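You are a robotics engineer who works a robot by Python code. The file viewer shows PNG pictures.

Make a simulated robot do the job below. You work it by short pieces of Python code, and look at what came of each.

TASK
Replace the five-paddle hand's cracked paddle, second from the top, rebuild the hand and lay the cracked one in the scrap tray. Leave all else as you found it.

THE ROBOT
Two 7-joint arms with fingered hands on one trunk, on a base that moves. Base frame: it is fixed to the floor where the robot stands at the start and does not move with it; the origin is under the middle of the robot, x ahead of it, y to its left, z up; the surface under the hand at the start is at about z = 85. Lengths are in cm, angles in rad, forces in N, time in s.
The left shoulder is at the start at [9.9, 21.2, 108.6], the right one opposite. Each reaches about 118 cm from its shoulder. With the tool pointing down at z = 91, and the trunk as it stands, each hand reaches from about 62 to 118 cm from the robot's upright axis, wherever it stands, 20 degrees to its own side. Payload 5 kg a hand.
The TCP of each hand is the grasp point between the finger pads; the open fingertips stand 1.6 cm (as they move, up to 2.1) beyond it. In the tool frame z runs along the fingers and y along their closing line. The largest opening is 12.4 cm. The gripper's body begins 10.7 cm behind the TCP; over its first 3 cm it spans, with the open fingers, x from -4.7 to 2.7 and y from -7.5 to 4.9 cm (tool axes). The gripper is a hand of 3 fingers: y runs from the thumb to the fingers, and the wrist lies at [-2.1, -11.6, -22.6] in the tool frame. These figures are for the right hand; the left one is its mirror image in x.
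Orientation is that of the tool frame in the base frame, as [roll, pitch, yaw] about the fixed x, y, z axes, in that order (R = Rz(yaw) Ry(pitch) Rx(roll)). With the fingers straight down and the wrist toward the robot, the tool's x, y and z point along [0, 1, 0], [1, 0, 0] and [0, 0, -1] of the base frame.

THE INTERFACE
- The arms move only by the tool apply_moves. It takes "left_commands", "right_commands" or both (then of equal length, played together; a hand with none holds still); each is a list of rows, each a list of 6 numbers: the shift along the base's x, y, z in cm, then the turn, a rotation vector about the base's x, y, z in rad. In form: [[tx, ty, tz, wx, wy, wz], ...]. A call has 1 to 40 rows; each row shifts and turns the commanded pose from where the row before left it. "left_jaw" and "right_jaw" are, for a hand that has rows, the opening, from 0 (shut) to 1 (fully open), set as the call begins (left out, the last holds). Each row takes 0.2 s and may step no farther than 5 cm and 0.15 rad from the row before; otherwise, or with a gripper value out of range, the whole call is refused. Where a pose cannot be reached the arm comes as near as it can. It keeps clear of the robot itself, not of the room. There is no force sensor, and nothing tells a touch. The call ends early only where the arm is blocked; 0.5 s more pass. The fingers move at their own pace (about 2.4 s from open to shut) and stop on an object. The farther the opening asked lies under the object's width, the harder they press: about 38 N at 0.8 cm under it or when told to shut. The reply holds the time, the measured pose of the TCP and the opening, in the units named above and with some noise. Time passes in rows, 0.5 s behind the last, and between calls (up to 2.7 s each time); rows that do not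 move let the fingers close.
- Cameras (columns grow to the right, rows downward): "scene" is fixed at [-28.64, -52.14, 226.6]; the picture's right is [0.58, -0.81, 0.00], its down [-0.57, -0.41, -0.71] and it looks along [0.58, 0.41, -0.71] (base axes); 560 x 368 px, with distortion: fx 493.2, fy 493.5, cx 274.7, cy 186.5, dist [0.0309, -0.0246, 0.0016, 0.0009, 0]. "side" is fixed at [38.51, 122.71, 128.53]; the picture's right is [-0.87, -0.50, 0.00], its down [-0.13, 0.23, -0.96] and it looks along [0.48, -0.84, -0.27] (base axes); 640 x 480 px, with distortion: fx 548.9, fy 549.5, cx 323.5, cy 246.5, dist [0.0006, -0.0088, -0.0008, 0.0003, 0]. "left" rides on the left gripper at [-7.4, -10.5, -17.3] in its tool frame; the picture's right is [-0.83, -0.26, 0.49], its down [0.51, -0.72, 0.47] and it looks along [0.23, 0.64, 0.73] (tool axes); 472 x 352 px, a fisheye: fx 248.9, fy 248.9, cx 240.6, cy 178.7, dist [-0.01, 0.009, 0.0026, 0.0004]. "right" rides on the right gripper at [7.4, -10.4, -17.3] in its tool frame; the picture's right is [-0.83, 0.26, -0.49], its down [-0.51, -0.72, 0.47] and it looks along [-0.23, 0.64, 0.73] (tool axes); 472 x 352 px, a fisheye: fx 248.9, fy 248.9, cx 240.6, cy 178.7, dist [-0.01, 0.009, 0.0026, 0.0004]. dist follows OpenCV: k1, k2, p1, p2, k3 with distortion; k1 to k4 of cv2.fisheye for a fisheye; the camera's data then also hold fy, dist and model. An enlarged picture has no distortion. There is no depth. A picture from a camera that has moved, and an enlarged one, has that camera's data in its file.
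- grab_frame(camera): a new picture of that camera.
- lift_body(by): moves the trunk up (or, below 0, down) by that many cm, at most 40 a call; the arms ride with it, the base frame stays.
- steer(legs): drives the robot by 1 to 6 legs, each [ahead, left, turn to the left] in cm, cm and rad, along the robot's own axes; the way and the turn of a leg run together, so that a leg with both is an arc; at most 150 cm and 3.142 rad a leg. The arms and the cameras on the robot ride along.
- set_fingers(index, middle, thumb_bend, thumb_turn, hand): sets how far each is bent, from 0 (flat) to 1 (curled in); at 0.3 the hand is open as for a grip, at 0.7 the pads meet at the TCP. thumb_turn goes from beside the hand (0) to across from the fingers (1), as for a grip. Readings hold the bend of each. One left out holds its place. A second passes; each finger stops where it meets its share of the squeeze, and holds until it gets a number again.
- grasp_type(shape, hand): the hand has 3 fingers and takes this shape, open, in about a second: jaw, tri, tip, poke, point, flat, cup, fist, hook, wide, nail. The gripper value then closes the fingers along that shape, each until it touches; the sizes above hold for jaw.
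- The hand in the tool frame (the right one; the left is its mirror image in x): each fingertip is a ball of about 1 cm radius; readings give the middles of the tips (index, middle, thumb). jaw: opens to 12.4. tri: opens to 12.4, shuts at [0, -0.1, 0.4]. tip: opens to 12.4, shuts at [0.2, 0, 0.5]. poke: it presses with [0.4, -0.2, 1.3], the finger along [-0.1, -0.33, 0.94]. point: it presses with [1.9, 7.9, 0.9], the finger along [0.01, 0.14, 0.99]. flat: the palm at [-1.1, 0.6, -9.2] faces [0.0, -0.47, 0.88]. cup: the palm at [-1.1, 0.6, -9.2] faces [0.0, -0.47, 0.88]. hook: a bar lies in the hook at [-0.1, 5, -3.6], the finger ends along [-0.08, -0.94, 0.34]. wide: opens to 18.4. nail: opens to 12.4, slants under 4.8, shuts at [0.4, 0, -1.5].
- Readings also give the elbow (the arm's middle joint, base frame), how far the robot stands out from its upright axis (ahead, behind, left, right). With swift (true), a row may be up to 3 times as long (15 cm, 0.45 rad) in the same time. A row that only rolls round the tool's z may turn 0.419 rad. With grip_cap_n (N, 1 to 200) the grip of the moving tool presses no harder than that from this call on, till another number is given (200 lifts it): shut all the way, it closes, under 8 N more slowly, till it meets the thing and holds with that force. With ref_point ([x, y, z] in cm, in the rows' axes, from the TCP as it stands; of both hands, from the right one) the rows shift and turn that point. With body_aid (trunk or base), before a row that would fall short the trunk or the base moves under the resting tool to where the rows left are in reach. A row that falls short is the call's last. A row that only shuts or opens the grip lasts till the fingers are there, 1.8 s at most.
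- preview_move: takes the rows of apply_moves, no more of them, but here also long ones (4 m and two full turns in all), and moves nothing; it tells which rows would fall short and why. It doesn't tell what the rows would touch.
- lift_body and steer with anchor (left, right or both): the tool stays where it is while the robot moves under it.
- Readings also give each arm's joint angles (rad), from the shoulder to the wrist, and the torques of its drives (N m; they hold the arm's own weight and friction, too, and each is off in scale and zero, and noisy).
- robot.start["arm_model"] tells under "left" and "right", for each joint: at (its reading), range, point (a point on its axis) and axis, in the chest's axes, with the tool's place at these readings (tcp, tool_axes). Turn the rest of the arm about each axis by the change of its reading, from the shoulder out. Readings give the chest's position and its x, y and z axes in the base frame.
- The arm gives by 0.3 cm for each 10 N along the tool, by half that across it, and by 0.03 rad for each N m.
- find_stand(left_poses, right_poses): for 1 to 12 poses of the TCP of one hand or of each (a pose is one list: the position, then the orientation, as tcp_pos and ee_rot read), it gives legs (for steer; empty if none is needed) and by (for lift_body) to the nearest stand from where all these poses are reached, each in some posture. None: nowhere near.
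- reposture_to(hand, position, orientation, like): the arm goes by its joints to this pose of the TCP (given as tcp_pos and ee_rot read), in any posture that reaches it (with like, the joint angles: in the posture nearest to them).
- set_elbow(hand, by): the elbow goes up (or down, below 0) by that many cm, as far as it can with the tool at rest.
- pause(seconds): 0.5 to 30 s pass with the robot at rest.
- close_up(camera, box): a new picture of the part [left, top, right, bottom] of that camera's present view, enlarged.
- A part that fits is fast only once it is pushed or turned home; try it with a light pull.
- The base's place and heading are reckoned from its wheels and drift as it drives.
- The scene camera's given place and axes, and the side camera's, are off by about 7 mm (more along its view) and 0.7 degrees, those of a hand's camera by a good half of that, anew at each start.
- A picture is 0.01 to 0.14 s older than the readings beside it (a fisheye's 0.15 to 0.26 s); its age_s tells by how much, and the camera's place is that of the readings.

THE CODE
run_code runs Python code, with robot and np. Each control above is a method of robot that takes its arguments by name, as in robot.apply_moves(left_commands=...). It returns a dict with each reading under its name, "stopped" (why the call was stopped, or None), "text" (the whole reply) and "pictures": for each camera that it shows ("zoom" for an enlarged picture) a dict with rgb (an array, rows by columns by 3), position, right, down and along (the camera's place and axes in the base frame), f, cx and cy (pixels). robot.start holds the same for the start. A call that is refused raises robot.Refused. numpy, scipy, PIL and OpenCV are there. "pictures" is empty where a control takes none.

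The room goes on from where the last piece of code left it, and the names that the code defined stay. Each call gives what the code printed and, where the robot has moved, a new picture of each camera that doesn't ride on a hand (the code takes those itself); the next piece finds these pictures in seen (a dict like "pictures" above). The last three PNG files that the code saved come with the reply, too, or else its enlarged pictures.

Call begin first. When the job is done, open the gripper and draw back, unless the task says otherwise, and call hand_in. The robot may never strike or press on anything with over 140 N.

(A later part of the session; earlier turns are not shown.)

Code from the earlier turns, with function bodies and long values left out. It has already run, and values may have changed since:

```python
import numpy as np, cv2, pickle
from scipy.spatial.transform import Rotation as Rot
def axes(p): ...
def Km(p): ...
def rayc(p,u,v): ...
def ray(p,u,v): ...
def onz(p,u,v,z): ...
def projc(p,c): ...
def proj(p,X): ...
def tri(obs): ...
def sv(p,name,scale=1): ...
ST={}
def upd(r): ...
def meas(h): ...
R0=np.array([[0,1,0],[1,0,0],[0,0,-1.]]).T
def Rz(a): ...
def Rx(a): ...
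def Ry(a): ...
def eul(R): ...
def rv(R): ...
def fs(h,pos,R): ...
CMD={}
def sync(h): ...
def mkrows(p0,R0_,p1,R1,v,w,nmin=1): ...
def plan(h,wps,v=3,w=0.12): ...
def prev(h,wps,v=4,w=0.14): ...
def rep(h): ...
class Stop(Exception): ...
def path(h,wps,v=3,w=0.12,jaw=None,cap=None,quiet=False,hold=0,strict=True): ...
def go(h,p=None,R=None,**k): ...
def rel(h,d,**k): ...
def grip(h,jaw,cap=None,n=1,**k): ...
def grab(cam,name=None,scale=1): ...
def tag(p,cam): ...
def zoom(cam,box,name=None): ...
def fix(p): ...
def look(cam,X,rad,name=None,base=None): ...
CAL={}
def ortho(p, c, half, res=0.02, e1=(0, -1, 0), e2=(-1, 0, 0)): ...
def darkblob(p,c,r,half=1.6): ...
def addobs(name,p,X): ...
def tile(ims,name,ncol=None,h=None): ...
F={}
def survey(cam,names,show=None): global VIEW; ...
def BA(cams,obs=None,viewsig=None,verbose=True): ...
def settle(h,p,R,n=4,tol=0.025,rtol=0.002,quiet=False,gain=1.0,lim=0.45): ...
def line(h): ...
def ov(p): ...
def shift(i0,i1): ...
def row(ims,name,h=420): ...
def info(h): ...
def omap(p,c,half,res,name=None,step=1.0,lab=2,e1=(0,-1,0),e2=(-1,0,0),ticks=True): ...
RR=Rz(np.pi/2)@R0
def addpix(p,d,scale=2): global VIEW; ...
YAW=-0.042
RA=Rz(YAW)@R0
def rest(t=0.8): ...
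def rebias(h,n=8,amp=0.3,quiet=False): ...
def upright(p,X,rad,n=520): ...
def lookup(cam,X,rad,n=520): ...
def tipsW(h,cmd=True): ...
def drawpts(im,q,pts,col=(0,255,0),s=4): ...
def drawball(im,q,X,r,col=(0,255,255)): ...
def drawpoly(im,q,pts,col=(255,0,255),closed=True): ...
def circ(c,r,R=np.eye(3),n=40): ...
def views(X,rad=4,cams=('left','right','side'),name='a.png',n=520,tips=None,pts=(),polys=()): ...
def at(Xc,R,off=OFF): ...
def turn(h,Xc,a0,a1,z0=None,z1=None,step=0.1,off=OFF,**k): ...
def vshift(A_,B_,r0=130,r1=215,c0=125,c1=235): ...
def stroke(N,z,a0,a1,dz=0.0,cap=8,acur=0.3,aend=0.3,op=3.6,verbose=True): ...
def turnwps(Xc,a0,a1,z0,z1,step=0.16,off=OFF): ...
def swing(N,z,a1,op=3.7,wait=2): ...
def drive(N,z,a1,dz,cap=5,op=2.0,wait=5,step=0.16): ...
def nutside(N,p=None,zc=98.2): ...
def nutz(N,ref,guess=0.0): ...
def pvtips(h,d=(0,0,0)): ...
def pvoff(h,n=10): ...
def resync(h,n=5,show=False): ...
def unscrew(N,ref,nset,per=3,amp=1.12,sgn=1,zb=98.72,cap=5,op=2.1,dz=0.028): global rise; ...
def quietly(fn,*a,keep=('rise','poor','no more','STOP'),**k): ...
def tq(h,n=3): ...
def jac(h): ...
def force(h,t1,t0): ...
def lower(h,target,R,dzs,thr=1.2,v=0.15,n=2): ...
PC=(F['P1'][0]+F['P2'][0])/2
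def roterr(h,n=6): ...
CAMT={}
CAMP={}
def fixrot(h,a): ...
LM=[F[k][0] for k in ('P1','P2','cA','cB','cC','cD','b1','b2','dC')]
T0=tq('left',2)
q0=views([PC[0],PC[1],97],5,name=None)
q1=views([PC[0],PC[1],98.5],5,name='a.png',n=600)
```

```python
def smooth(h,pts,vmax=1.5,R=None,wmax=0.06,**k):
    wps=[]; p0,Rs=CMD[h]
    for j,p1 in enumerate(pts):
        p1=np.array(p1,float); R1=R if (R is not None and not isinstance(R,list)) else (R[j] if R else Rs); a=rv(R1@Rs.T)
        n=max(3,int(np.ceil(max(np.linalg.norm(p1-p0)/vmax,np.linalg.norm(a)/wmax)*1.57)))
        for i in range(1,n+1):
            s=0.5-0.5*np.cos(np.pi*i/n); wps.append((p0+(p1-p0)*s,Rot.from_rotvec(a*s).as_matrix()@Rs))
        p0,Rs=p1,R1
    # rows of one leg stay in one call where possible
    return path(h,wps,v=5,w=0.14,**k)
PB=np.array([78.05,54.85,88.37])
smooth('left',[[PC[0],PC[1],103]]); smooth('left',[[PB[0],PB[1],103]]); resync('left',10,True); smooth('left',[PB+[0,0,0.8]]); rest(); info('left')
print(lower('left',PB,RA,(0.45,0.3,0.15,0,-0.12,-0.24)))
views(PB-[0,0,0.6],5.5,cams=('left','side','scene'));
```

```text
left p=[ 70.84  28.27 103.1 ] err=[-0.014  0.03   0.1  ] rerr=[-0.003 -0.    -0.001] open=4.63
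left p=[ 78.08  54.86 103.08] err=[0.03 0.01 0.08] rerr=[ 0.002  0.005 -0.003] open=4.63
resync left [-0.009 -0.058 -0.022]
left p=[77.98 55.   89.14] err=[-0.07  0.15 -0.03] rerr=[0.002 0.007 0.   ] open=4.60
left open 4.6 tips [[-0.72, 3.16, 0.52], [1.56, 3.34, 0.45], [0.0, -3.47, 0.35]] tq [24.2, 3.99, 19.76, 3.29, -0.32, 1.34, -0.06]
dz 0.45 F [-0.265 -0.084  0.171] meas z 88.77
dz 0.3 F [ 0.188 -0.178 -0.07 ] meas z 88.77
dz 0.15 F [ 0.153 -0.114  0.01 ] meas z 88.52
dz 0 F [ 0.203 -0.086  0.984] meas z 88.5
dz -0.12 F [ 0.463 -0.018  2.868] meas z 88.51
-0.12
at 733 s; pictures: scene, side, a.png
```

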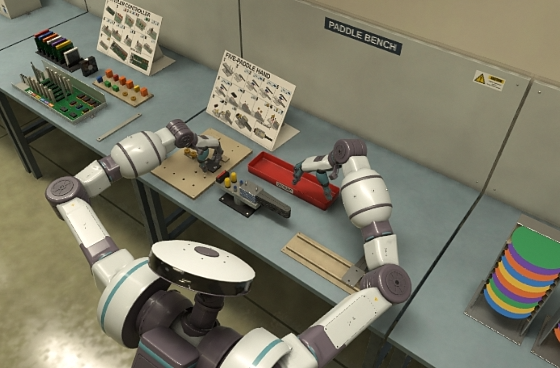

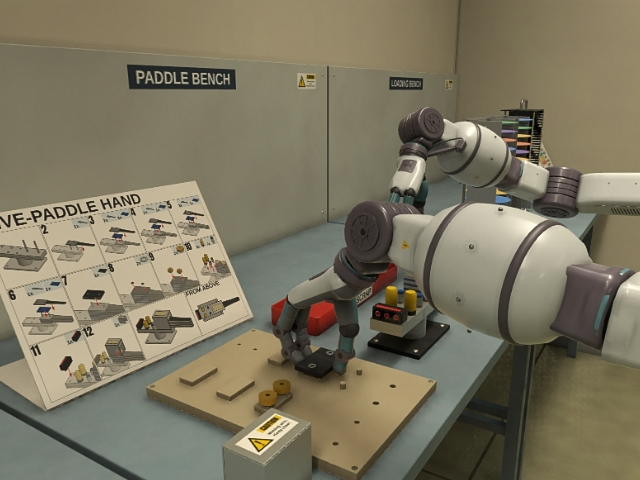

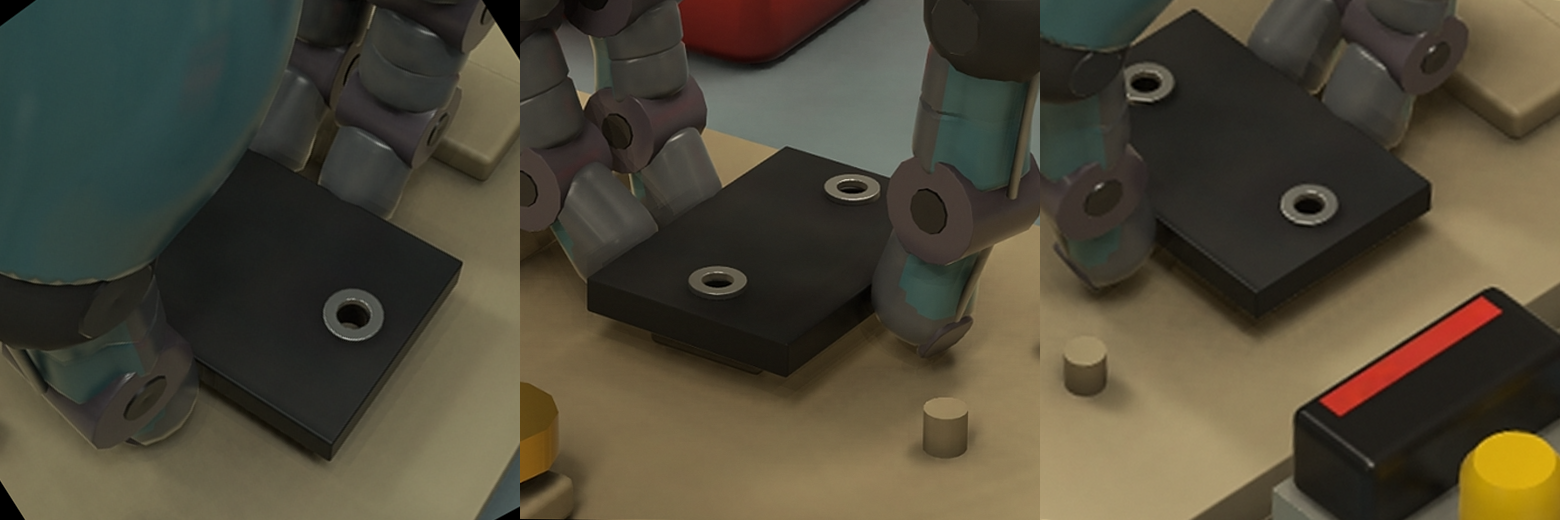

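```python
PB[2]=88.36
go('left',PB,RA,v=0.15); grip('left',5.9/12.4,n=5); rest(0.5)
rel('left',[0,0,3],v=0.5); rest(0.5); a=lookup('left',PB-[0,0,0.6],5,420); rel('left',[0,0,14],v=3)
go('right',[80,0,104],RR); go('right',[76,-14,100],RR); rest()
f=grab('right'); K1=look('right',[68,-14,86.5],14,base=f); sv(f,'b.png',1.5)
go('right',[70,-25,104],R0); rest()
f=grab('right'); K2=look('right',[70,-14,86.5],14,base=f); sv(f,'c.png',1.5)
row([a,omap(K1,[71,-12,86.8],(14,14),0.045),omap(K2,[71,-12,86.8],(14,14),0.045)],'a.png',h=623)
```

```text
left p=[78.   54.92 88.51] err=[-0.05  0.07  0.15] rerr=[0.002 0.007 0.   ] open=4.60
left p=[78.   54.95 88.25] err=[-0.05  0.1  -0.11] rerr=[0.002 0.005 0.   ] open=5.78
left p=[78.02 54.9  91.42] err=[-0.03  0.05  0.06] rerr=[0.002 0.005 0.   ] open=5.79
left p=[ 78.14  55.05 105.39] err=[0.09 0.2  0.03] rerr=[0.002 0.005 0.   ] open=5.79
right p=[ 80.05  -0.31 104.2 ] err=[ 0.05 -0.31  0.2 ] rerr=[ 0.003  0.001 -0.002] open=12.37
right p=[ 76.04 -14.1  100.27] err=[ 0.04 -0.1   0.27] rerr=[ 0.003  0.001 -0.002] open=12.37
right p=[ 69.93 -25.14 104.22] err=[-0.07 -0.14  0.22] rerr=[0.002 0.002 0.   ] open=12.37
at 748 s; pictures: scene, side, b.png, c.png, a.png
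```

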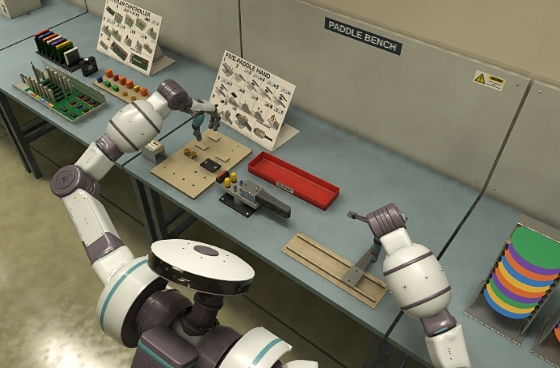

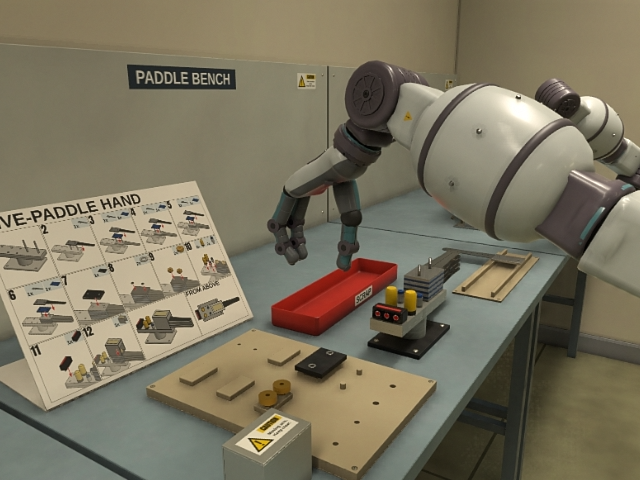

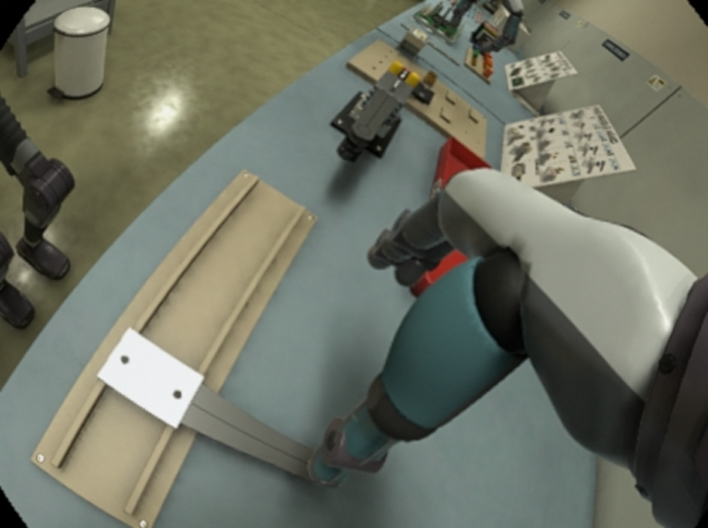

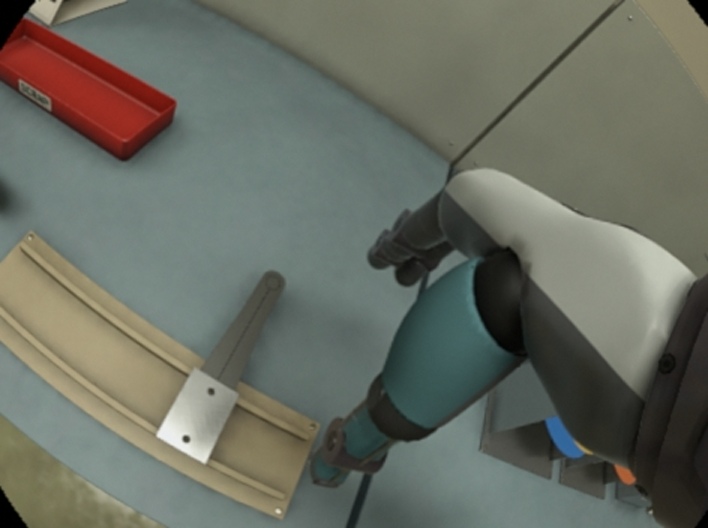

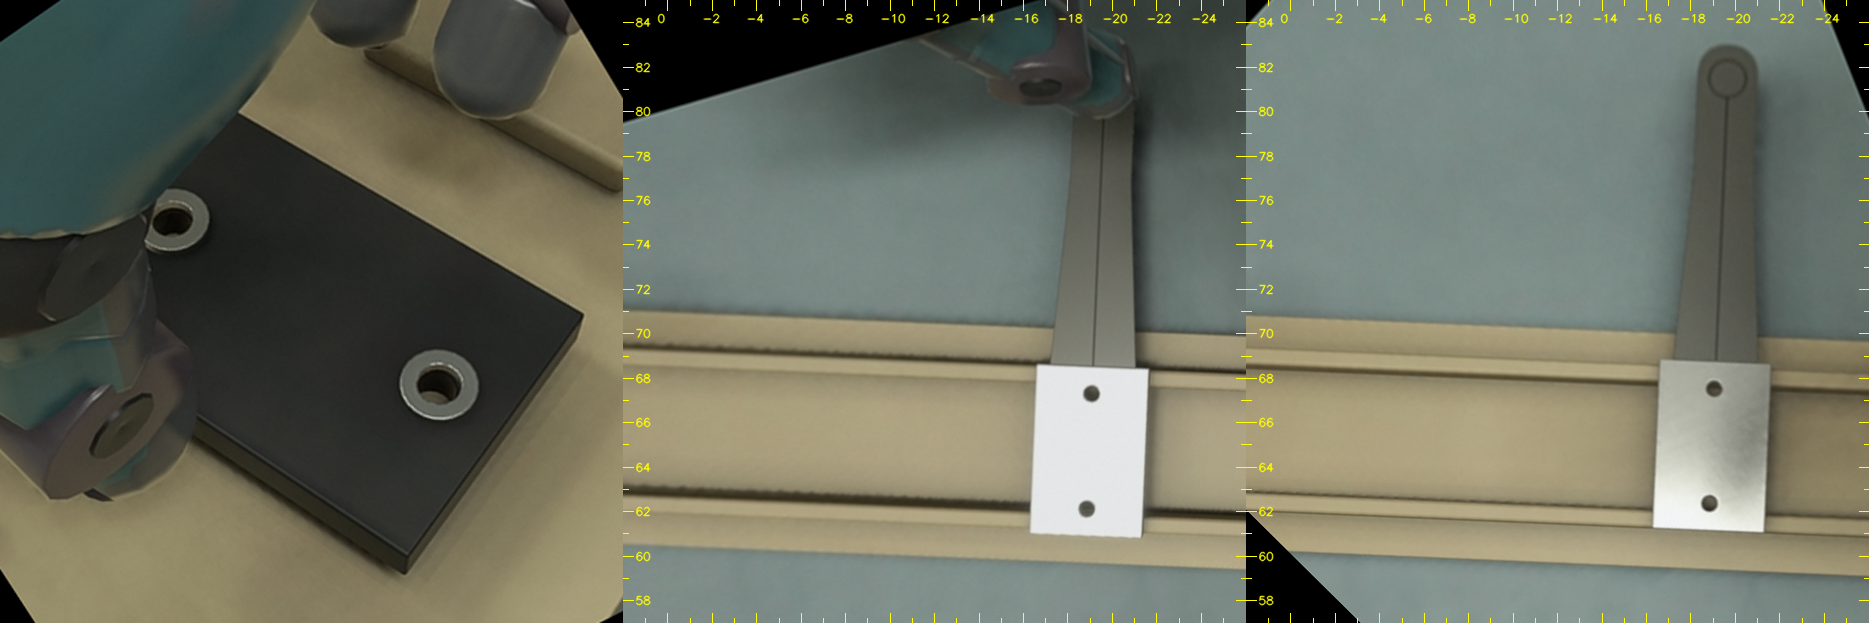

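```python
F['S1']=[np.array([62.25,-18.85,87.0]),0.35]; F['S2']=[np.array([67.35,-19.05,87.0]),0.35]
def darkblob(p,c,r,half=1.0):
    im,X=ortho(p,c,half); g=cv2.GaussianBlur(im.astype(np.float32).mean(2),(0,0),1.5)
    bg=np.median(g); lo=np.percentile(g,3)
    m=(g<0.62*bg+0.38*lo).astype(np.uint8); n,lab,st,ce=cv2.connectedComponentsWithStats(m)
    best=None
    for i in range(1,n):
        x,y,w,h,a=st[i]; rr=np.sqrt(a/np.pi)*0.02
        if x==0 or y==0 or x+w==m.shape[1] or y+h==m.shape[0]: continue
        if 0.8*r<rr<1.3*r and 0.85<w/h<1.18 and a>0.7*w*h: best=(X[lab==i].mean(0),rr)
    return best,im
survey('right',['S1','S2'])
PR=[([70,-23,96],R0),([72,-15,97],RR),([68,-14,96],Rz(0.8)@R0),([66,-19,94],RR),([74,-28,100],Rz(0.3)@R0),([73,-18,108],RR)]
print(prev('right',PR,v=40,w=1.5))
for p_,R_ in PR:
    go('right',p_,R_); rest(0.6); survey('right',['S1','S2'],show='a.png')
c,P=BA(['left','right','side'],viewsig=(0.06,0.0015),verbose=False)
print(c,P['S1'],P['S2'],P['P1'],P['P2'])
```

```text
right 17 S1 d=[0.09 0.01] r=0.39; S2 d=[ 0.12 -0.01] r=0.38
every row is in reach
right fingertips at the last pose, as now bent (base frame): [[72.1, -11.0, 107.8], [74.6, -10.9, 107.7], [73.0, -25.3, 108.0]]
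right p=[ 69.95 -23.3   96.22] err=[-0.05 -0.3   0.22] rerr=[-0.001  0.003  0.001] open=12.37
right 18 S1 d=[0.13 0.08] r=0.39
right p=[ 72.07 -15.26  97.31] err=[ 0.07 -0.26  0.31] rerr=[0.006 0.    0.006] open=12.37
right 19 S1 d=[0.02 0.04] r=0.39; S2 d=[0.06 0.03] r=0.38
right p=[ 68.05 -14.2   96.27] err=[ 0.05 -0.2   0.27] rerr=[ 0.002 -0.002 -0.002] open=12.37
right 20 S1 d=[0.13 0.07] r=0.36
right p=[ 65.89 -19.18  94.2 ] err=[-0.11 -0.18  0.2 ] rerr=[-0.001 -0.     0.003] open=12.37
right 21 S1 d=[0.13 0.14] r=0.38
right p=[ 74.03 -28.3  100.2 ] err=[ 0.03 -0.3   0.2 ] rerr=[-0.     0.001 -0.003] open=12.37
right 22 S1 d=[0.08 0.23] r=0.39; S2 d=[0.12 0.21] r=0.38
right p=[ 73.06 -18.28 108.35] err=[ 0.06 -0.28  0.35] rerr=[-0.003 -0.     0.005] open=12.37
right 23 S1 d=[ 0.05 -0.01] r=0.39; S2 d=[ 0.08 -0.03] r=0.38
{'left': array([-0.186, -0.094,  0.255,  0.   ,  0.002,  0.005]), 'right': array([-0.274, -0.256, -0.316,  0.   , -0.003, -0.   ]), 'side': array([ 0.614, -0.519, -0.16 ,  0.001,  0.006, -0.007])} [ 62.372 -18.81   87.259] [ 67.469 -19.021  87.244] [70.99  30.771 98.418] [70.782 25.677 98.409]
at 765 s; pictures: scene, side, a.png
```

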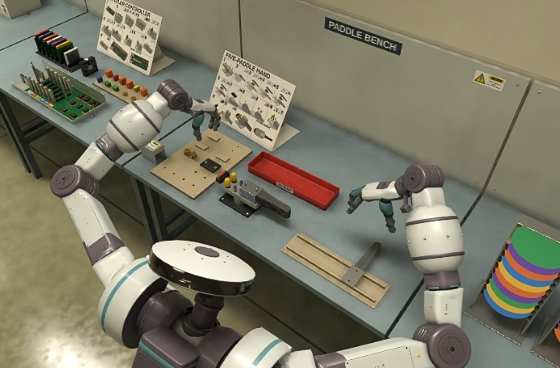

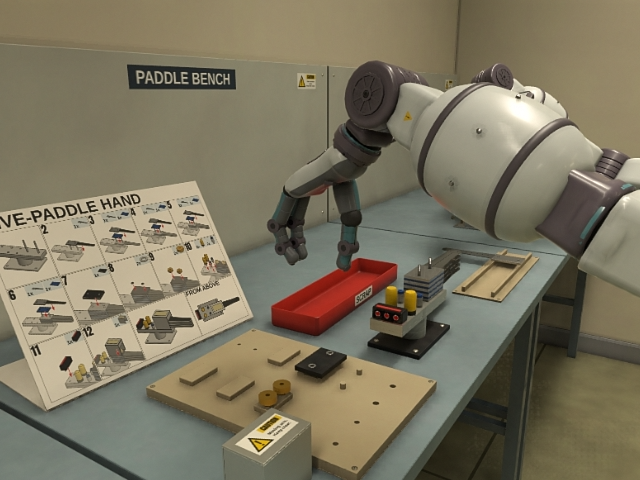

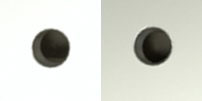

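```python
CAL.update(c)
for n in P: F[n][0]=P[n]
PC=(F['P1'][0]+F['P2'][0])/2; print(PC)
EU=Rz(YAW)@np.array([0,1.,0]); EV=Rz(YAW)@np.array([1.,0,0])
RL=Rz(-np.pi/2)@R0
print(prev('left',[([82,52,100],RL)]))
go('left',[82,52,100],RL,jaw=0.5); print(ST['left_elbow'])
go('right',[72,0,108],Rz(0.5)@RA,jaw=6.2/12.4); resync('right',10,True)
GP=PC-0.4*EU
go('right',[GP[0],GP[1],104],RA); e=roterr('right'); print(e); resync('right',10,True); rest(); info('right')
LM=[F[k][0] for k in ('P1','P2','b1','b2','dC','botC','botD','s1','s2')]
views([PC[0],PC[1],96.5],7,cams=('right','left','side'),pts=LM,n=600);
```

```text
[70.886 28.224 98.413]
every row is in reach
left fingertips at the last pose, as now bent (base frame): [[81.2, 48.2, 99.5], [83.6, 48.2, 99.5], [82.1, 56.2, 99.6]]
left p=[ 81.95  52.11 100.12] err=[-0.05  0.11  0.12] rerr=[ 0.002  0.001 -0.005] open=6.23
[42.06, 56.55, 110.34]
right p=[ 72.08  -0.22 108.36] err=[ 0.08 -0.22  0.36] rerr=[ 0.    -0.003 -0.002] open=6.16
resync right [ 0.01  -0.116  0.208]
right p=[ 70.84  27.96 103.98] err=[-0.029  0.135 -0.02 ] rerr=[ 0.001 -0.001 -0.001] open=6.16
(array([ 0.002, -0.003,  0.001]), array([ 0.043, -0.113,  0.092]), array([0.001, 0.001, 0.001]))
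resync right [ 0.058 -0.044  0.008]
right open 6.16 tips [[0.82, 4.08, 0.45], [-1.55, 4.1, 0.49], [-0.07, -4.22, 0.35]] tq [55.29, 2.85, 24.63, -5.9, -0.93, 0.2, 0.07]
at 782 s; pictures: scene, side, a.png
```

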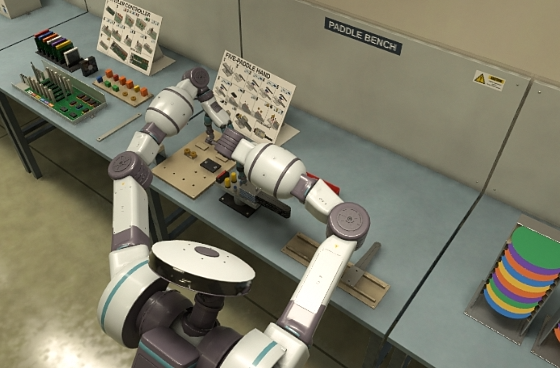

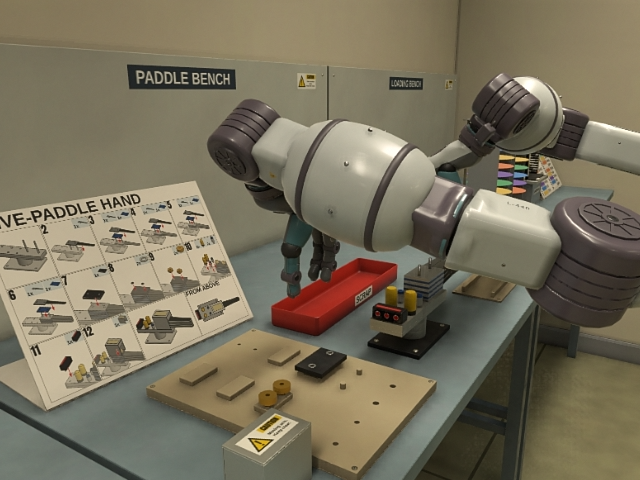

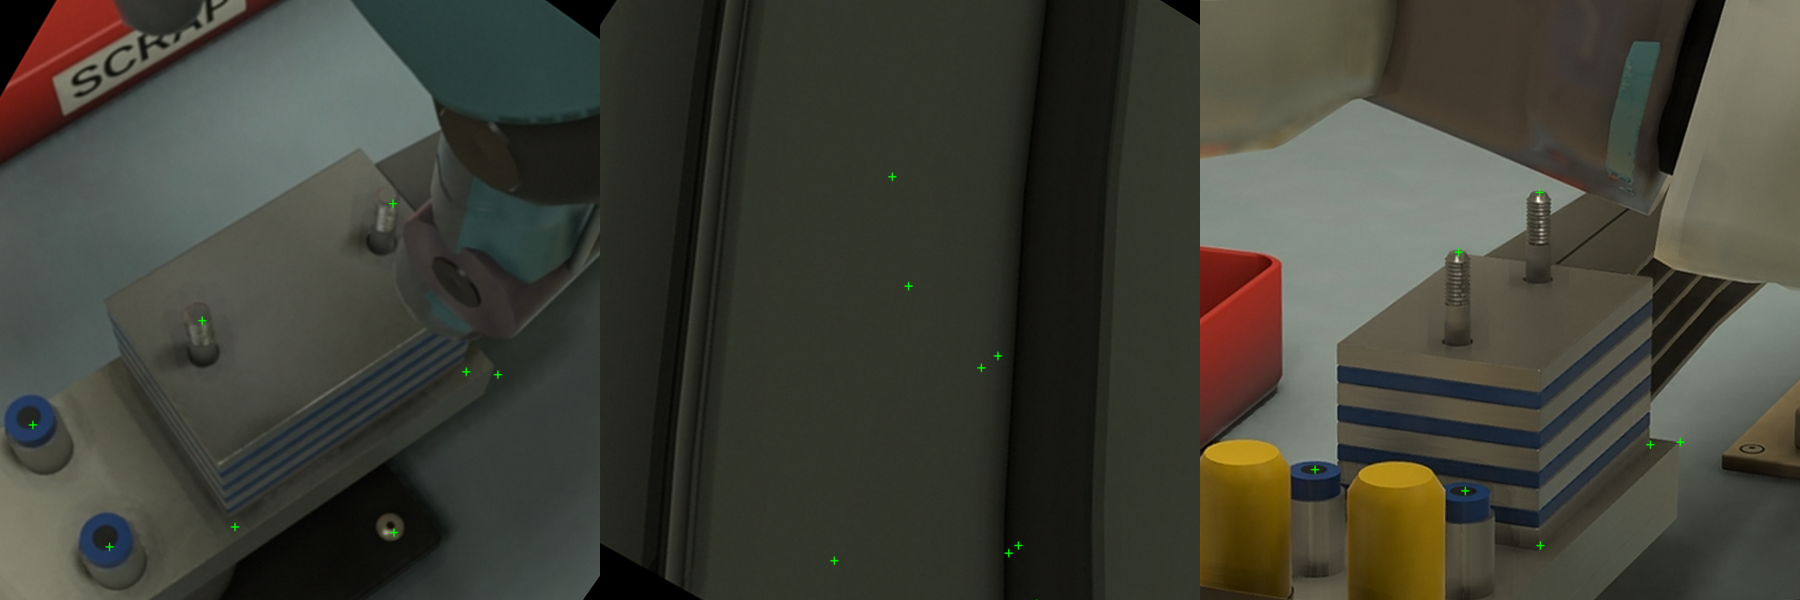

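```python
go('left',[78,58,110],RA); print(ST['left_elbow'])
fixrot('right',e[0])
go('right',[GP[0],GP[1],100],RA,v=1.5); rest()
QA=views([PC[0],PC[1]+1.5,96],7,cams=('right','side'),name=None,n=900)
row(QA,'a.png',h=900)
```

```text
left p=[ 78.03  58.07 110.03] err=[0.03 0.07 0.03] rerr=[-0.002 -0.001  0.006] open=6.23
[27.11, 65.81, 112.72]
right p=[ 70.75  27.75 100.22] err=[-0.119 -0.075  0.22 ] rerr=[-0.003  0.006 -0.002] open=6.16
at 787 s; pictures: scene, side, a.png
```

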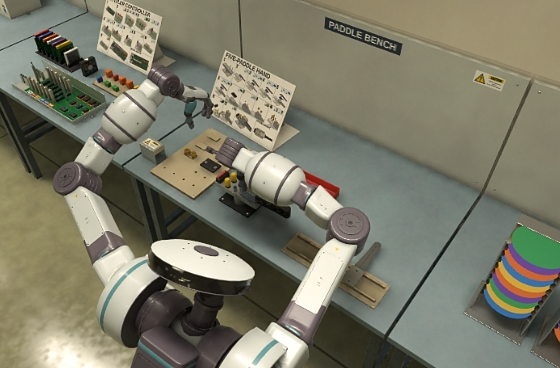

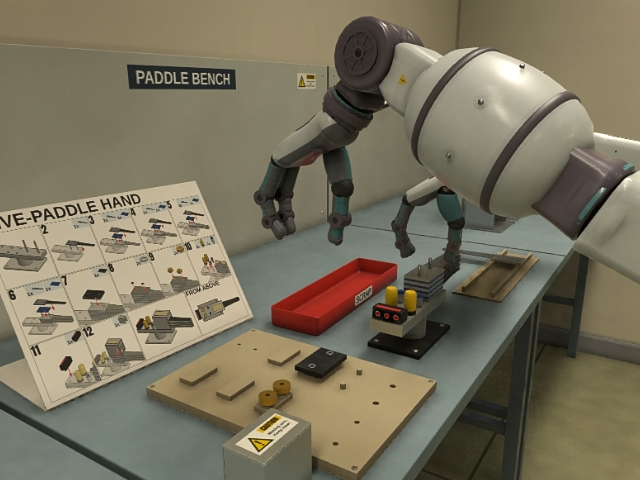

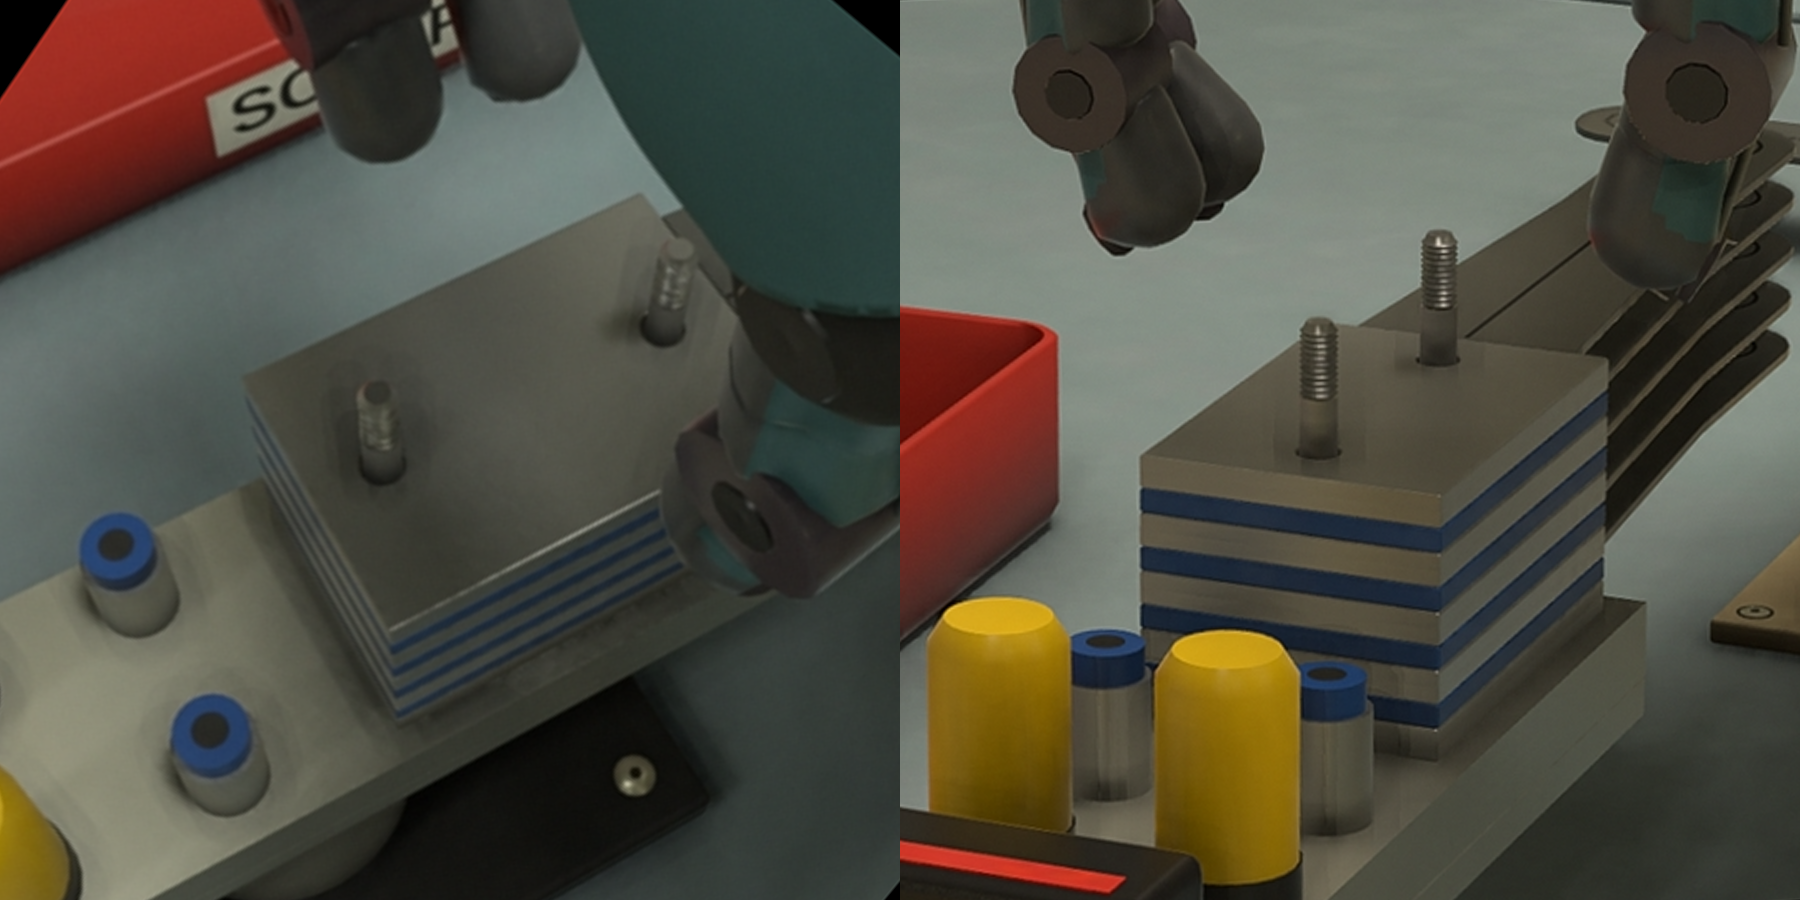

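```python
lib8=r'''
from scipy.optimize import least_squares
def moved(q,x,piv):
    Q=Rot.from_rotvec(x[3:]).as_matrix(); o=dict(q); A=axes(q)@Q.T
    o['position']=piv+Q@(np.array(q['position'])-piv)+x[:3]; o['right'],o['down'],o['along']=A
    return o
def autolm(q,names=('b1','b2','s1','s2')):
    out={}; H,W=q['rgb'].shape[:2]
    for n in names:
        X0=F[n][0]; u,v=proj(q,X0)
        if not(10<u<W-10 and 10<v<H-10): continue
        im,X=ortho(q,X0,0.9,0.015); im=cv2.GaussianBlur(im.astype(np.float32),(0,0),1.5); g=im.mean(2)
        if n[0]=='b':
            blue=((im[...,2]-im[...,0])>0.36*im[...,2])&(im[...,2]>25); m=~blue; r0=0.27
            if blue.sum()<500: continue
            bl=np.median(im[...,2][blue]); m=(im[...,2]<0.72*bl); 
        else:
            thr=(np.percentile(g,30)*2+np.percentile(g,93))/3; m0=(g>thr).astype(np.uint8); m=~m0.astype(bool); r0=None
        k,lab,st,ce=cv2.connectedComponentsWithStats(m.astype(np.uint8))
        if n[0]=='s':
            k,lab,st,ce=cv2.connectedComponentsWithStats(m0); r0=0.42
        for i in range(1,k):
            x,y,w,h,a=st[i]
            if x==0 or y==0 or x+w==m.shape[1] or y+h==m.shape[0]: continue
            mm=(lab==i)
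            if n[0]=='s':
                cs,_=cv2.findContours(mm.astype(np.uint8),cv2.RETR_EXTERNAL,cv2.CHAIN_APPROX_NONE); mm=cv2.drawContours(np.zeros_like(m0),cs,-1,1,-1)>0; a=mm.sum()
            rr=np.sqrt(a/np.pi)*0.015
            if 0.7*r0<rr<1.35*r0 and 0.8<w/h<1.25 and a>0.68*w*h:
                Xc=X[mm].mean(0)
                if n[0]=='s':
                    d=ray(q,*proj(q,Xc)); Xc=Xc-d/abs(d[2])*0.0; Xc[2]+=0.13
                out[n]=tuple(proj(q,Xc))
    return out
def locate(q,picks=None,auto=True,show=True):
    pk=autolm(q,('b1','b2')) if auto else {}
    pk.update(picks or {}); piv=np.array([70.9,28.2,97.0]); sc=q['f']/np.linalg.norm(piv-q['position'])
    def res(x):
        o=moved(q,x,piv); r=[(proj(o,F[n][0])-np.array(uv))/sc/0.015 for n,uv in pk.items()]
        return np.concatenate(r+[x[:3]/0.12,x[3:]/0.003])
    s=least_squares(res,np.zeros(6),x_scale=[.1]*3+[.003]*3); o=moved(q,s.x,piv)
    if show: print(q['cam'],'camera shift',s.x[:3],s.x[3:]*1000,{n:np.round((proj(o,F[n][0])-np.array(uv))/sc,2).tolist() for n,uv in pk.items()})
    o['shift']=s.x; return o
HW,HL,HP=2.465,3.72,2.55
def model(th): return dict(A=[HW,HL,0],B=[HW,-HL,0],C=[-HW,-HL,0],D=[-HW,HL,0],H1=[0,HP,0],H2=[0,-HP,0],a=[HW,HL,-th],b=[HW,-HL,-th],c=[-HW,-HL,-th],d=[-HW,HL,-th],RING=[0,-16.6,0],W1=[0,HP,0.15],W2=[0,-HP,0.15])
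def fitpart(obs,th,c0,yaw=None,tsig=0.05):
    M=model(th); Rb=Rz(YAW if yaw is None else yaw); c0=np.array(c0,float)
    def pose(x): return c0+x[:3],Rot.from_rotvec(x[3:]).as_matrix()@Rb
    def res(x,full=False):
        c,R=pose(x); r=[]
        for q,pk in obs:
            sc=q['f']/np.linalg.norm(c-q['position'])
            r+=[(proj(q,c+R@np.array(M[n]))-np.array(uv))/sc for n,uv in pk.items()]
        if full: return np.array(r)
        return np.concatenate([np.ravel(r)/0.02,x[:3]/1.0,x[3:]/tsig])
    s=least_squares(res,np.zeros(6),x_scale=[.1]*3+[.01]*3); c,R=pose(s.x)
    print('part centre',c,'rot (mrad)',s.x[3:]*1000,'resid',np.round(np.linalg.norm(res(s.x,True),axis=1),2))
    for n,pn in (('H1','P1'),('H2','P2')):
        X=c+R@(np.array(M[n])-[0,0,th]); print('  ',n,'underside',X,'from post tip',X-F[pn][0])
    return c,R
def outline(c,R,th):
    M=model(th); P=lambda ks:[c+R@np.array(M[k]) for k in ks]
    return [P('ABCD'),P('abcd'),circ(P(['H1'])[0],0.36,R),circ(P(['H2'])[0],0.36,R)]
def overlay(qs,polys=(),pts=(),name='a.png',h=None):
    ims=[]
    for q in qs:
        im=q['rgb'].copy(); drawpts(im,q,pts,s=3)
        for pl in polys: drawpoly(im,q,pl)
        ims.append(im)
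    row(ims,name,h=h or ims[0].shape[0])
'''
exec(lib8)
print(autolm(QA[0]),autolm(QA[1]))
qr=locate(QA[0],dict(P1=(376,391),P2=(678,249),s2=(634,773))); qs_=locate(QA[1],dict(P1=(419,321),P2=(539,233),b1=(205,641),b2=(433,674),dC=(745,602)))
cT,RT=fitpart([(qr,dict(A=(244,379),B=(642,193),D=(390,630),H1=(382,465),H2=(663,328))),(qs_,dict(A=(241,456),D=(543,494),C=(708,357),H1=(418,453),H2=(538,360)))],0.5,[PC[0],PC[1],96.1])
print('cmd',CMD['right'][0],'meas',QA[0]['src']['tcp'])
def tcp_from(q):
    # tool pose implied by a landmark-corrected hand picture
    p=q['src']; x=q['shift']; o=moved(p,x,np.array([70.9,28.2,97.0])); h=p['cam']; c=CAL[h]
    ax0=Rot.from_rotvec(c[3:6]).as_matrix().T@axes(o); pos0=o['position']-ax0.T@c[:3]
    R=ax0.T@CAMT[h]; return pos0-R@CAMP[h],R
t,R_=tcp_from(qr); print('tcp by landmarks',t,rv(R_@RA.T)*1000)
```

```text
{'b1': (np.float64(115.69913281790167), np.float64(544.2956239283805)), 'b2': (np.float64(209.71464325807514), np.float64(729.7560426139148)), 's2': (np.float64(634.8897233600364), np.float64(773.4585210916657))} {'b1': (np.float64(205.19377206552085), np.float64(641.0971555225894)), 'b2': (np.float64(426.56130360711427), np.float64(673.5172658838814))}
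right camera shift [-0.11  -0.034  0.052] [-0.463 -2.98  -0.331] {'b1': [-0.0, -0.01], 'b2': [-0.0, 0.01], 'P1': [0.01, 0.02], 'P2': [0.0, -0.01], 's2': [0.0, -0.0]}
side camera shift [-0.032  0.029  0.024] [-1.452  1.197 -4.824] {'b1': [0.03, 0.02], 'b2': [-0.05, -0.0], 'P1': [0.01, -0.01], 'P2': [-0.01, -0.01], 'dC': [0.01, 0.01]}
part centre [70.88  28.224 96.273] rot (mrad) [ 0.158  1.516 -1.96 ] resid [0.03 0.02 0.01 0.01 0.02 0.03 0.03 0.01 0.03 0.01]
   H1 underside [70.991 30.772 95.773] from post tip [ 0.001  0.001 -2.645]
   H2 underside [70.767 25.677 95.772] from post tip [-0.015 -0.    -2.637]
cmd [ 70.869  27.825 100.   ] meas [ 70.76  27.76 100.22]
tcp by landmarks [ 70.661  27.735 100.163] [-3.865  1.31  -1.487]
at 787 s; pictures: none, as the robot has not moved
```

```python
qs_=locate(QA[1],dict(P1=(419,321),P2=(539,233),b1=(205,641),b2=(433,674),dC=(745,602)),auto=False,show=False)
# fold the side camera's correction into its calibration for work at the stack
SIDEFIX=qs_['shift'].copy()
ims=[]
for q in (qr,qs_):
    im=q['rgb'].copy()
    for T in tipsW('right'): drawball(im,q,T,1.0,(0,255,255))
    for T in t+np.array(ST['right_fingertips'])@R_.T: drawball(im,q,T,1.0,(255,0,255))
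    ims.append(im[:640] if q is qr else im[:640])
row(ims,'a.png',h=640)
```

```text
at 787 s; pictures: a.png
```

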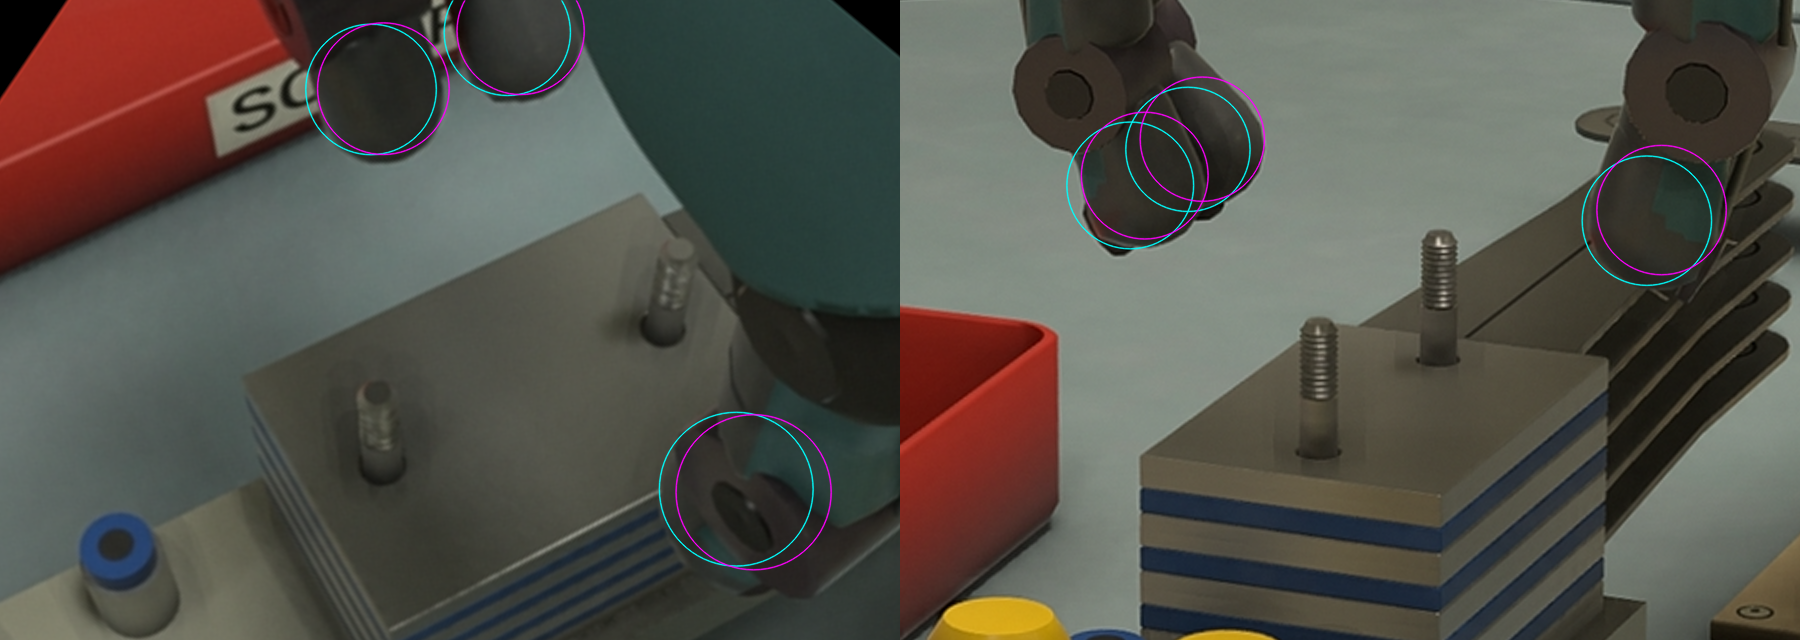

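```python
def sideq(X,rad,n=600):
    q=lookup('side',X,rad,n); o=moved(q,SIDEFIX,np.array([70.9,28.2,97.0])); o['shift']=SIDEFIX; return o
RG=Ry(-0.015)@RA
RB=np.array([0.15,0.05,-0.05])   # command = wanted + RB for the right hand at the stack
resync('right',10,True)
go('right',np.array([GP[0],GP[1],96.65])+RB,RG,v=0.6,jaw=5.9/12.4); rest(); info('right')
grip('right',4.3/12.4,cap=5,n=8); rest(); info('right'); T0=tq('right',2)
X_=[PC[0],PC[1],96.5]
q0=[lookup('right',X_,5.5,560),sideq(X_,5.5,560)]
rel('right',[0,0,0.6],v=0.1); print(force('right',tq('right',2),T0)); info('right')
q1=[lookup('right',X_,5.5,560),sideq(X_,5.5,560)]
tile(q0+q1,'a.png',ncol=2)
```

```text
resync right [-0.002 -0.014 -0.018]
right p=[71.02 27.94 96.44] err=[ 0.001  0.065 -0.16 ] rerr=[-0.003 -0.001 -0.001] open=5.84
right open 5.84 tips [[0.78, 3.93, 0.51], [-1.54, 3.86, 0.53], [0.02, -4.07, 0.31]] tq [57.82, 2.31, 26.76, -5.26, -0.78, 0.11, 0.22]
right p=[71.   27.96 96.43] err=[-0.019  0.085 -0.17 ] rerr=[-0.003  0.001 -0.001] open=4.67
right open 4.67 tips [[0.81, 3.21, 0.48], [-1.57, 3.23, 0.5], [-0.03, -3.48, 0.41]] tq [55.1, 2.49, 25.74, -4.18, -0.79, 0.15, 0.09]
right p=[71.   27.98 97.35] err=[-0.019  0.105  0.15 ] rerr=[-0.001 -0.002 -0.001] open=4.35
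[-0.081  0.153  4.362]
right open 4.1 tips [[0.83, 2.7, 0.53], [-1.52, 2.97, 0.52], [-0.04, -3.03, 0.33]] tq [54.42, 1.33, 22.25, -4.34, -0.31, 0.19, -0.04]
at 796 s; pictures: scene, side, a.png
```

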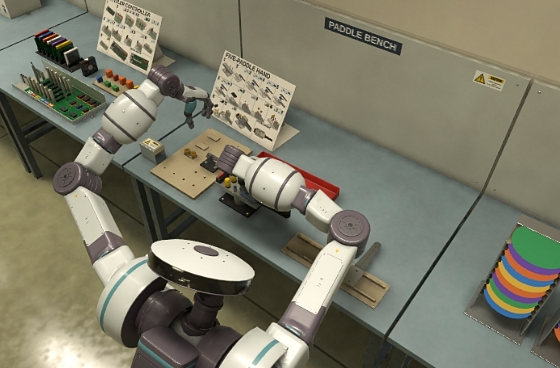

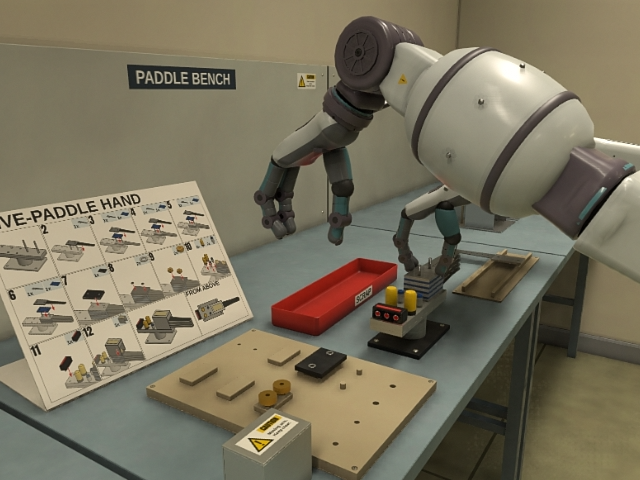

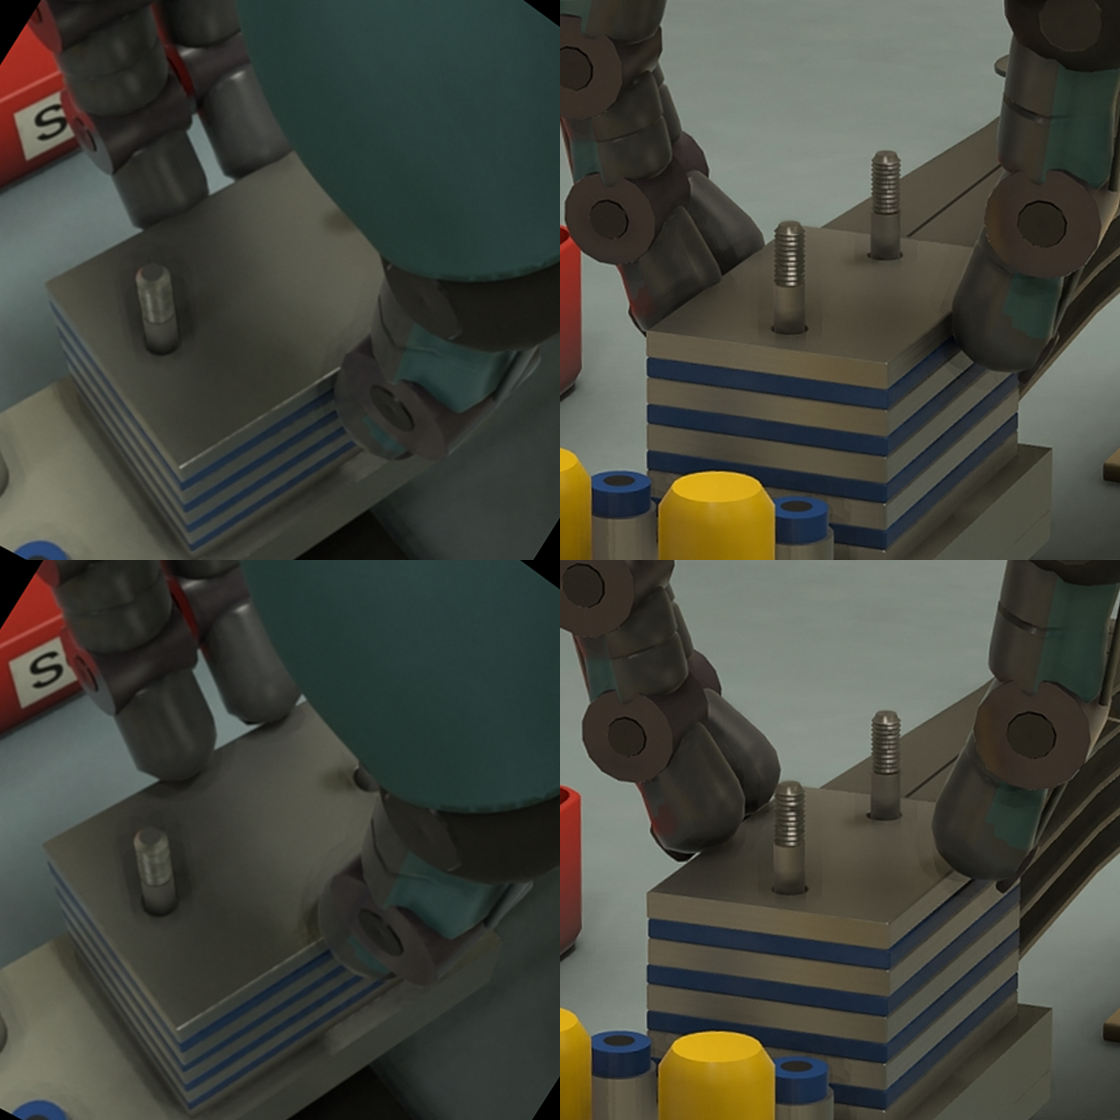

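```python
grip('right',5.9/12.4,n=4); resync('right',10,True)
go('right',np.array([GP[0],GP[1],96.33])+RB,RG,v=0.3); T0=tq('right',3); info('right')
grip('right',4.2/12.4,cap=8,n=8); print(force('right',tq('right',2),T0)); info('right')
q0=[sideq(X_,5.5,560)]
for i in range(3):
    rel('right',[0,0,0.15],v=0.08,quiet=True); print(force('right',tq('right',2),T0),meas('right')[0]); info('right'); q0.append(sideq(X_,5.5,560))
tile(q0,'a.png',ncol=2)
```

```text
right p=[71.18 27.91 97.18] err=[ 0.161  0.035 -0.02 ] rerr=[-0.003  0.001 -0.001] open=5.81
resync right [ 0.038 -0.018  0.037]
right p=[70.95 27.85 96.29] err=[-0.069 -0.025  0.01 ] rerr=[-0.003  0.001 -0.001] open=5.81
right open 5.81 tips [[0.8, 3.84, 0.48], [-1.51, 3.87, 0.47], [-0.06, -4.0, 0.29]] tq [55.06, 2.08, 25.78, -3.57, -0.75, 0.18, 0.12]
right p=[70.95 27.85 96.33] err=[-0.069 -0.025  0.05 ] rerr=[-0.003  0.001 -0.001] open=4.54
[ 0.29  0.11 -0.68]
right open 4.51 tips [[0.83, 3.21, 0.52], [-1.6, 3.32, 0.55], [-0.04, -3.34, 0.37]] tq [56.11, 2.48, 25.69, -3.85, -0.8, 0.27, 0.16]
[-0.359 -0.182 -1.303] [71.12 27.86 96.34]
right open 4.46 tips [[0.83, 3.21, 0.52], [-1.6, 3.32, 0.55], [-0.04, -3.34, 0.37]] tq [56.4, 1.76, 27.47, -4.69, -0.91, 0.25, 0.09]
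[ 0.036 -0.351 -3.113] [71.   27.88 96.56]
right open 4.47 tips [[0.83, 3.21, 0.52], [-1.6, 3.32, 0.55], [-0.04, -3.34, 0.37]] tq [57.56, 2.4, 28.03, -4.68, -0.98, 0.31, 0.21]
[ 0.059 -0.601 -4.377] [71.08 27.8  96.7 ]
right open 4.6 tips [[0.83, 3.21, 0.52], [-1.57, 3.18, 0.43], [0.1, -3.35, 0.26]] tq [58.8, 2.83, 28.58, -5.24, -1.25, 0.45, 0.2]
at 808 s; pictures: scene, side, a.png
```

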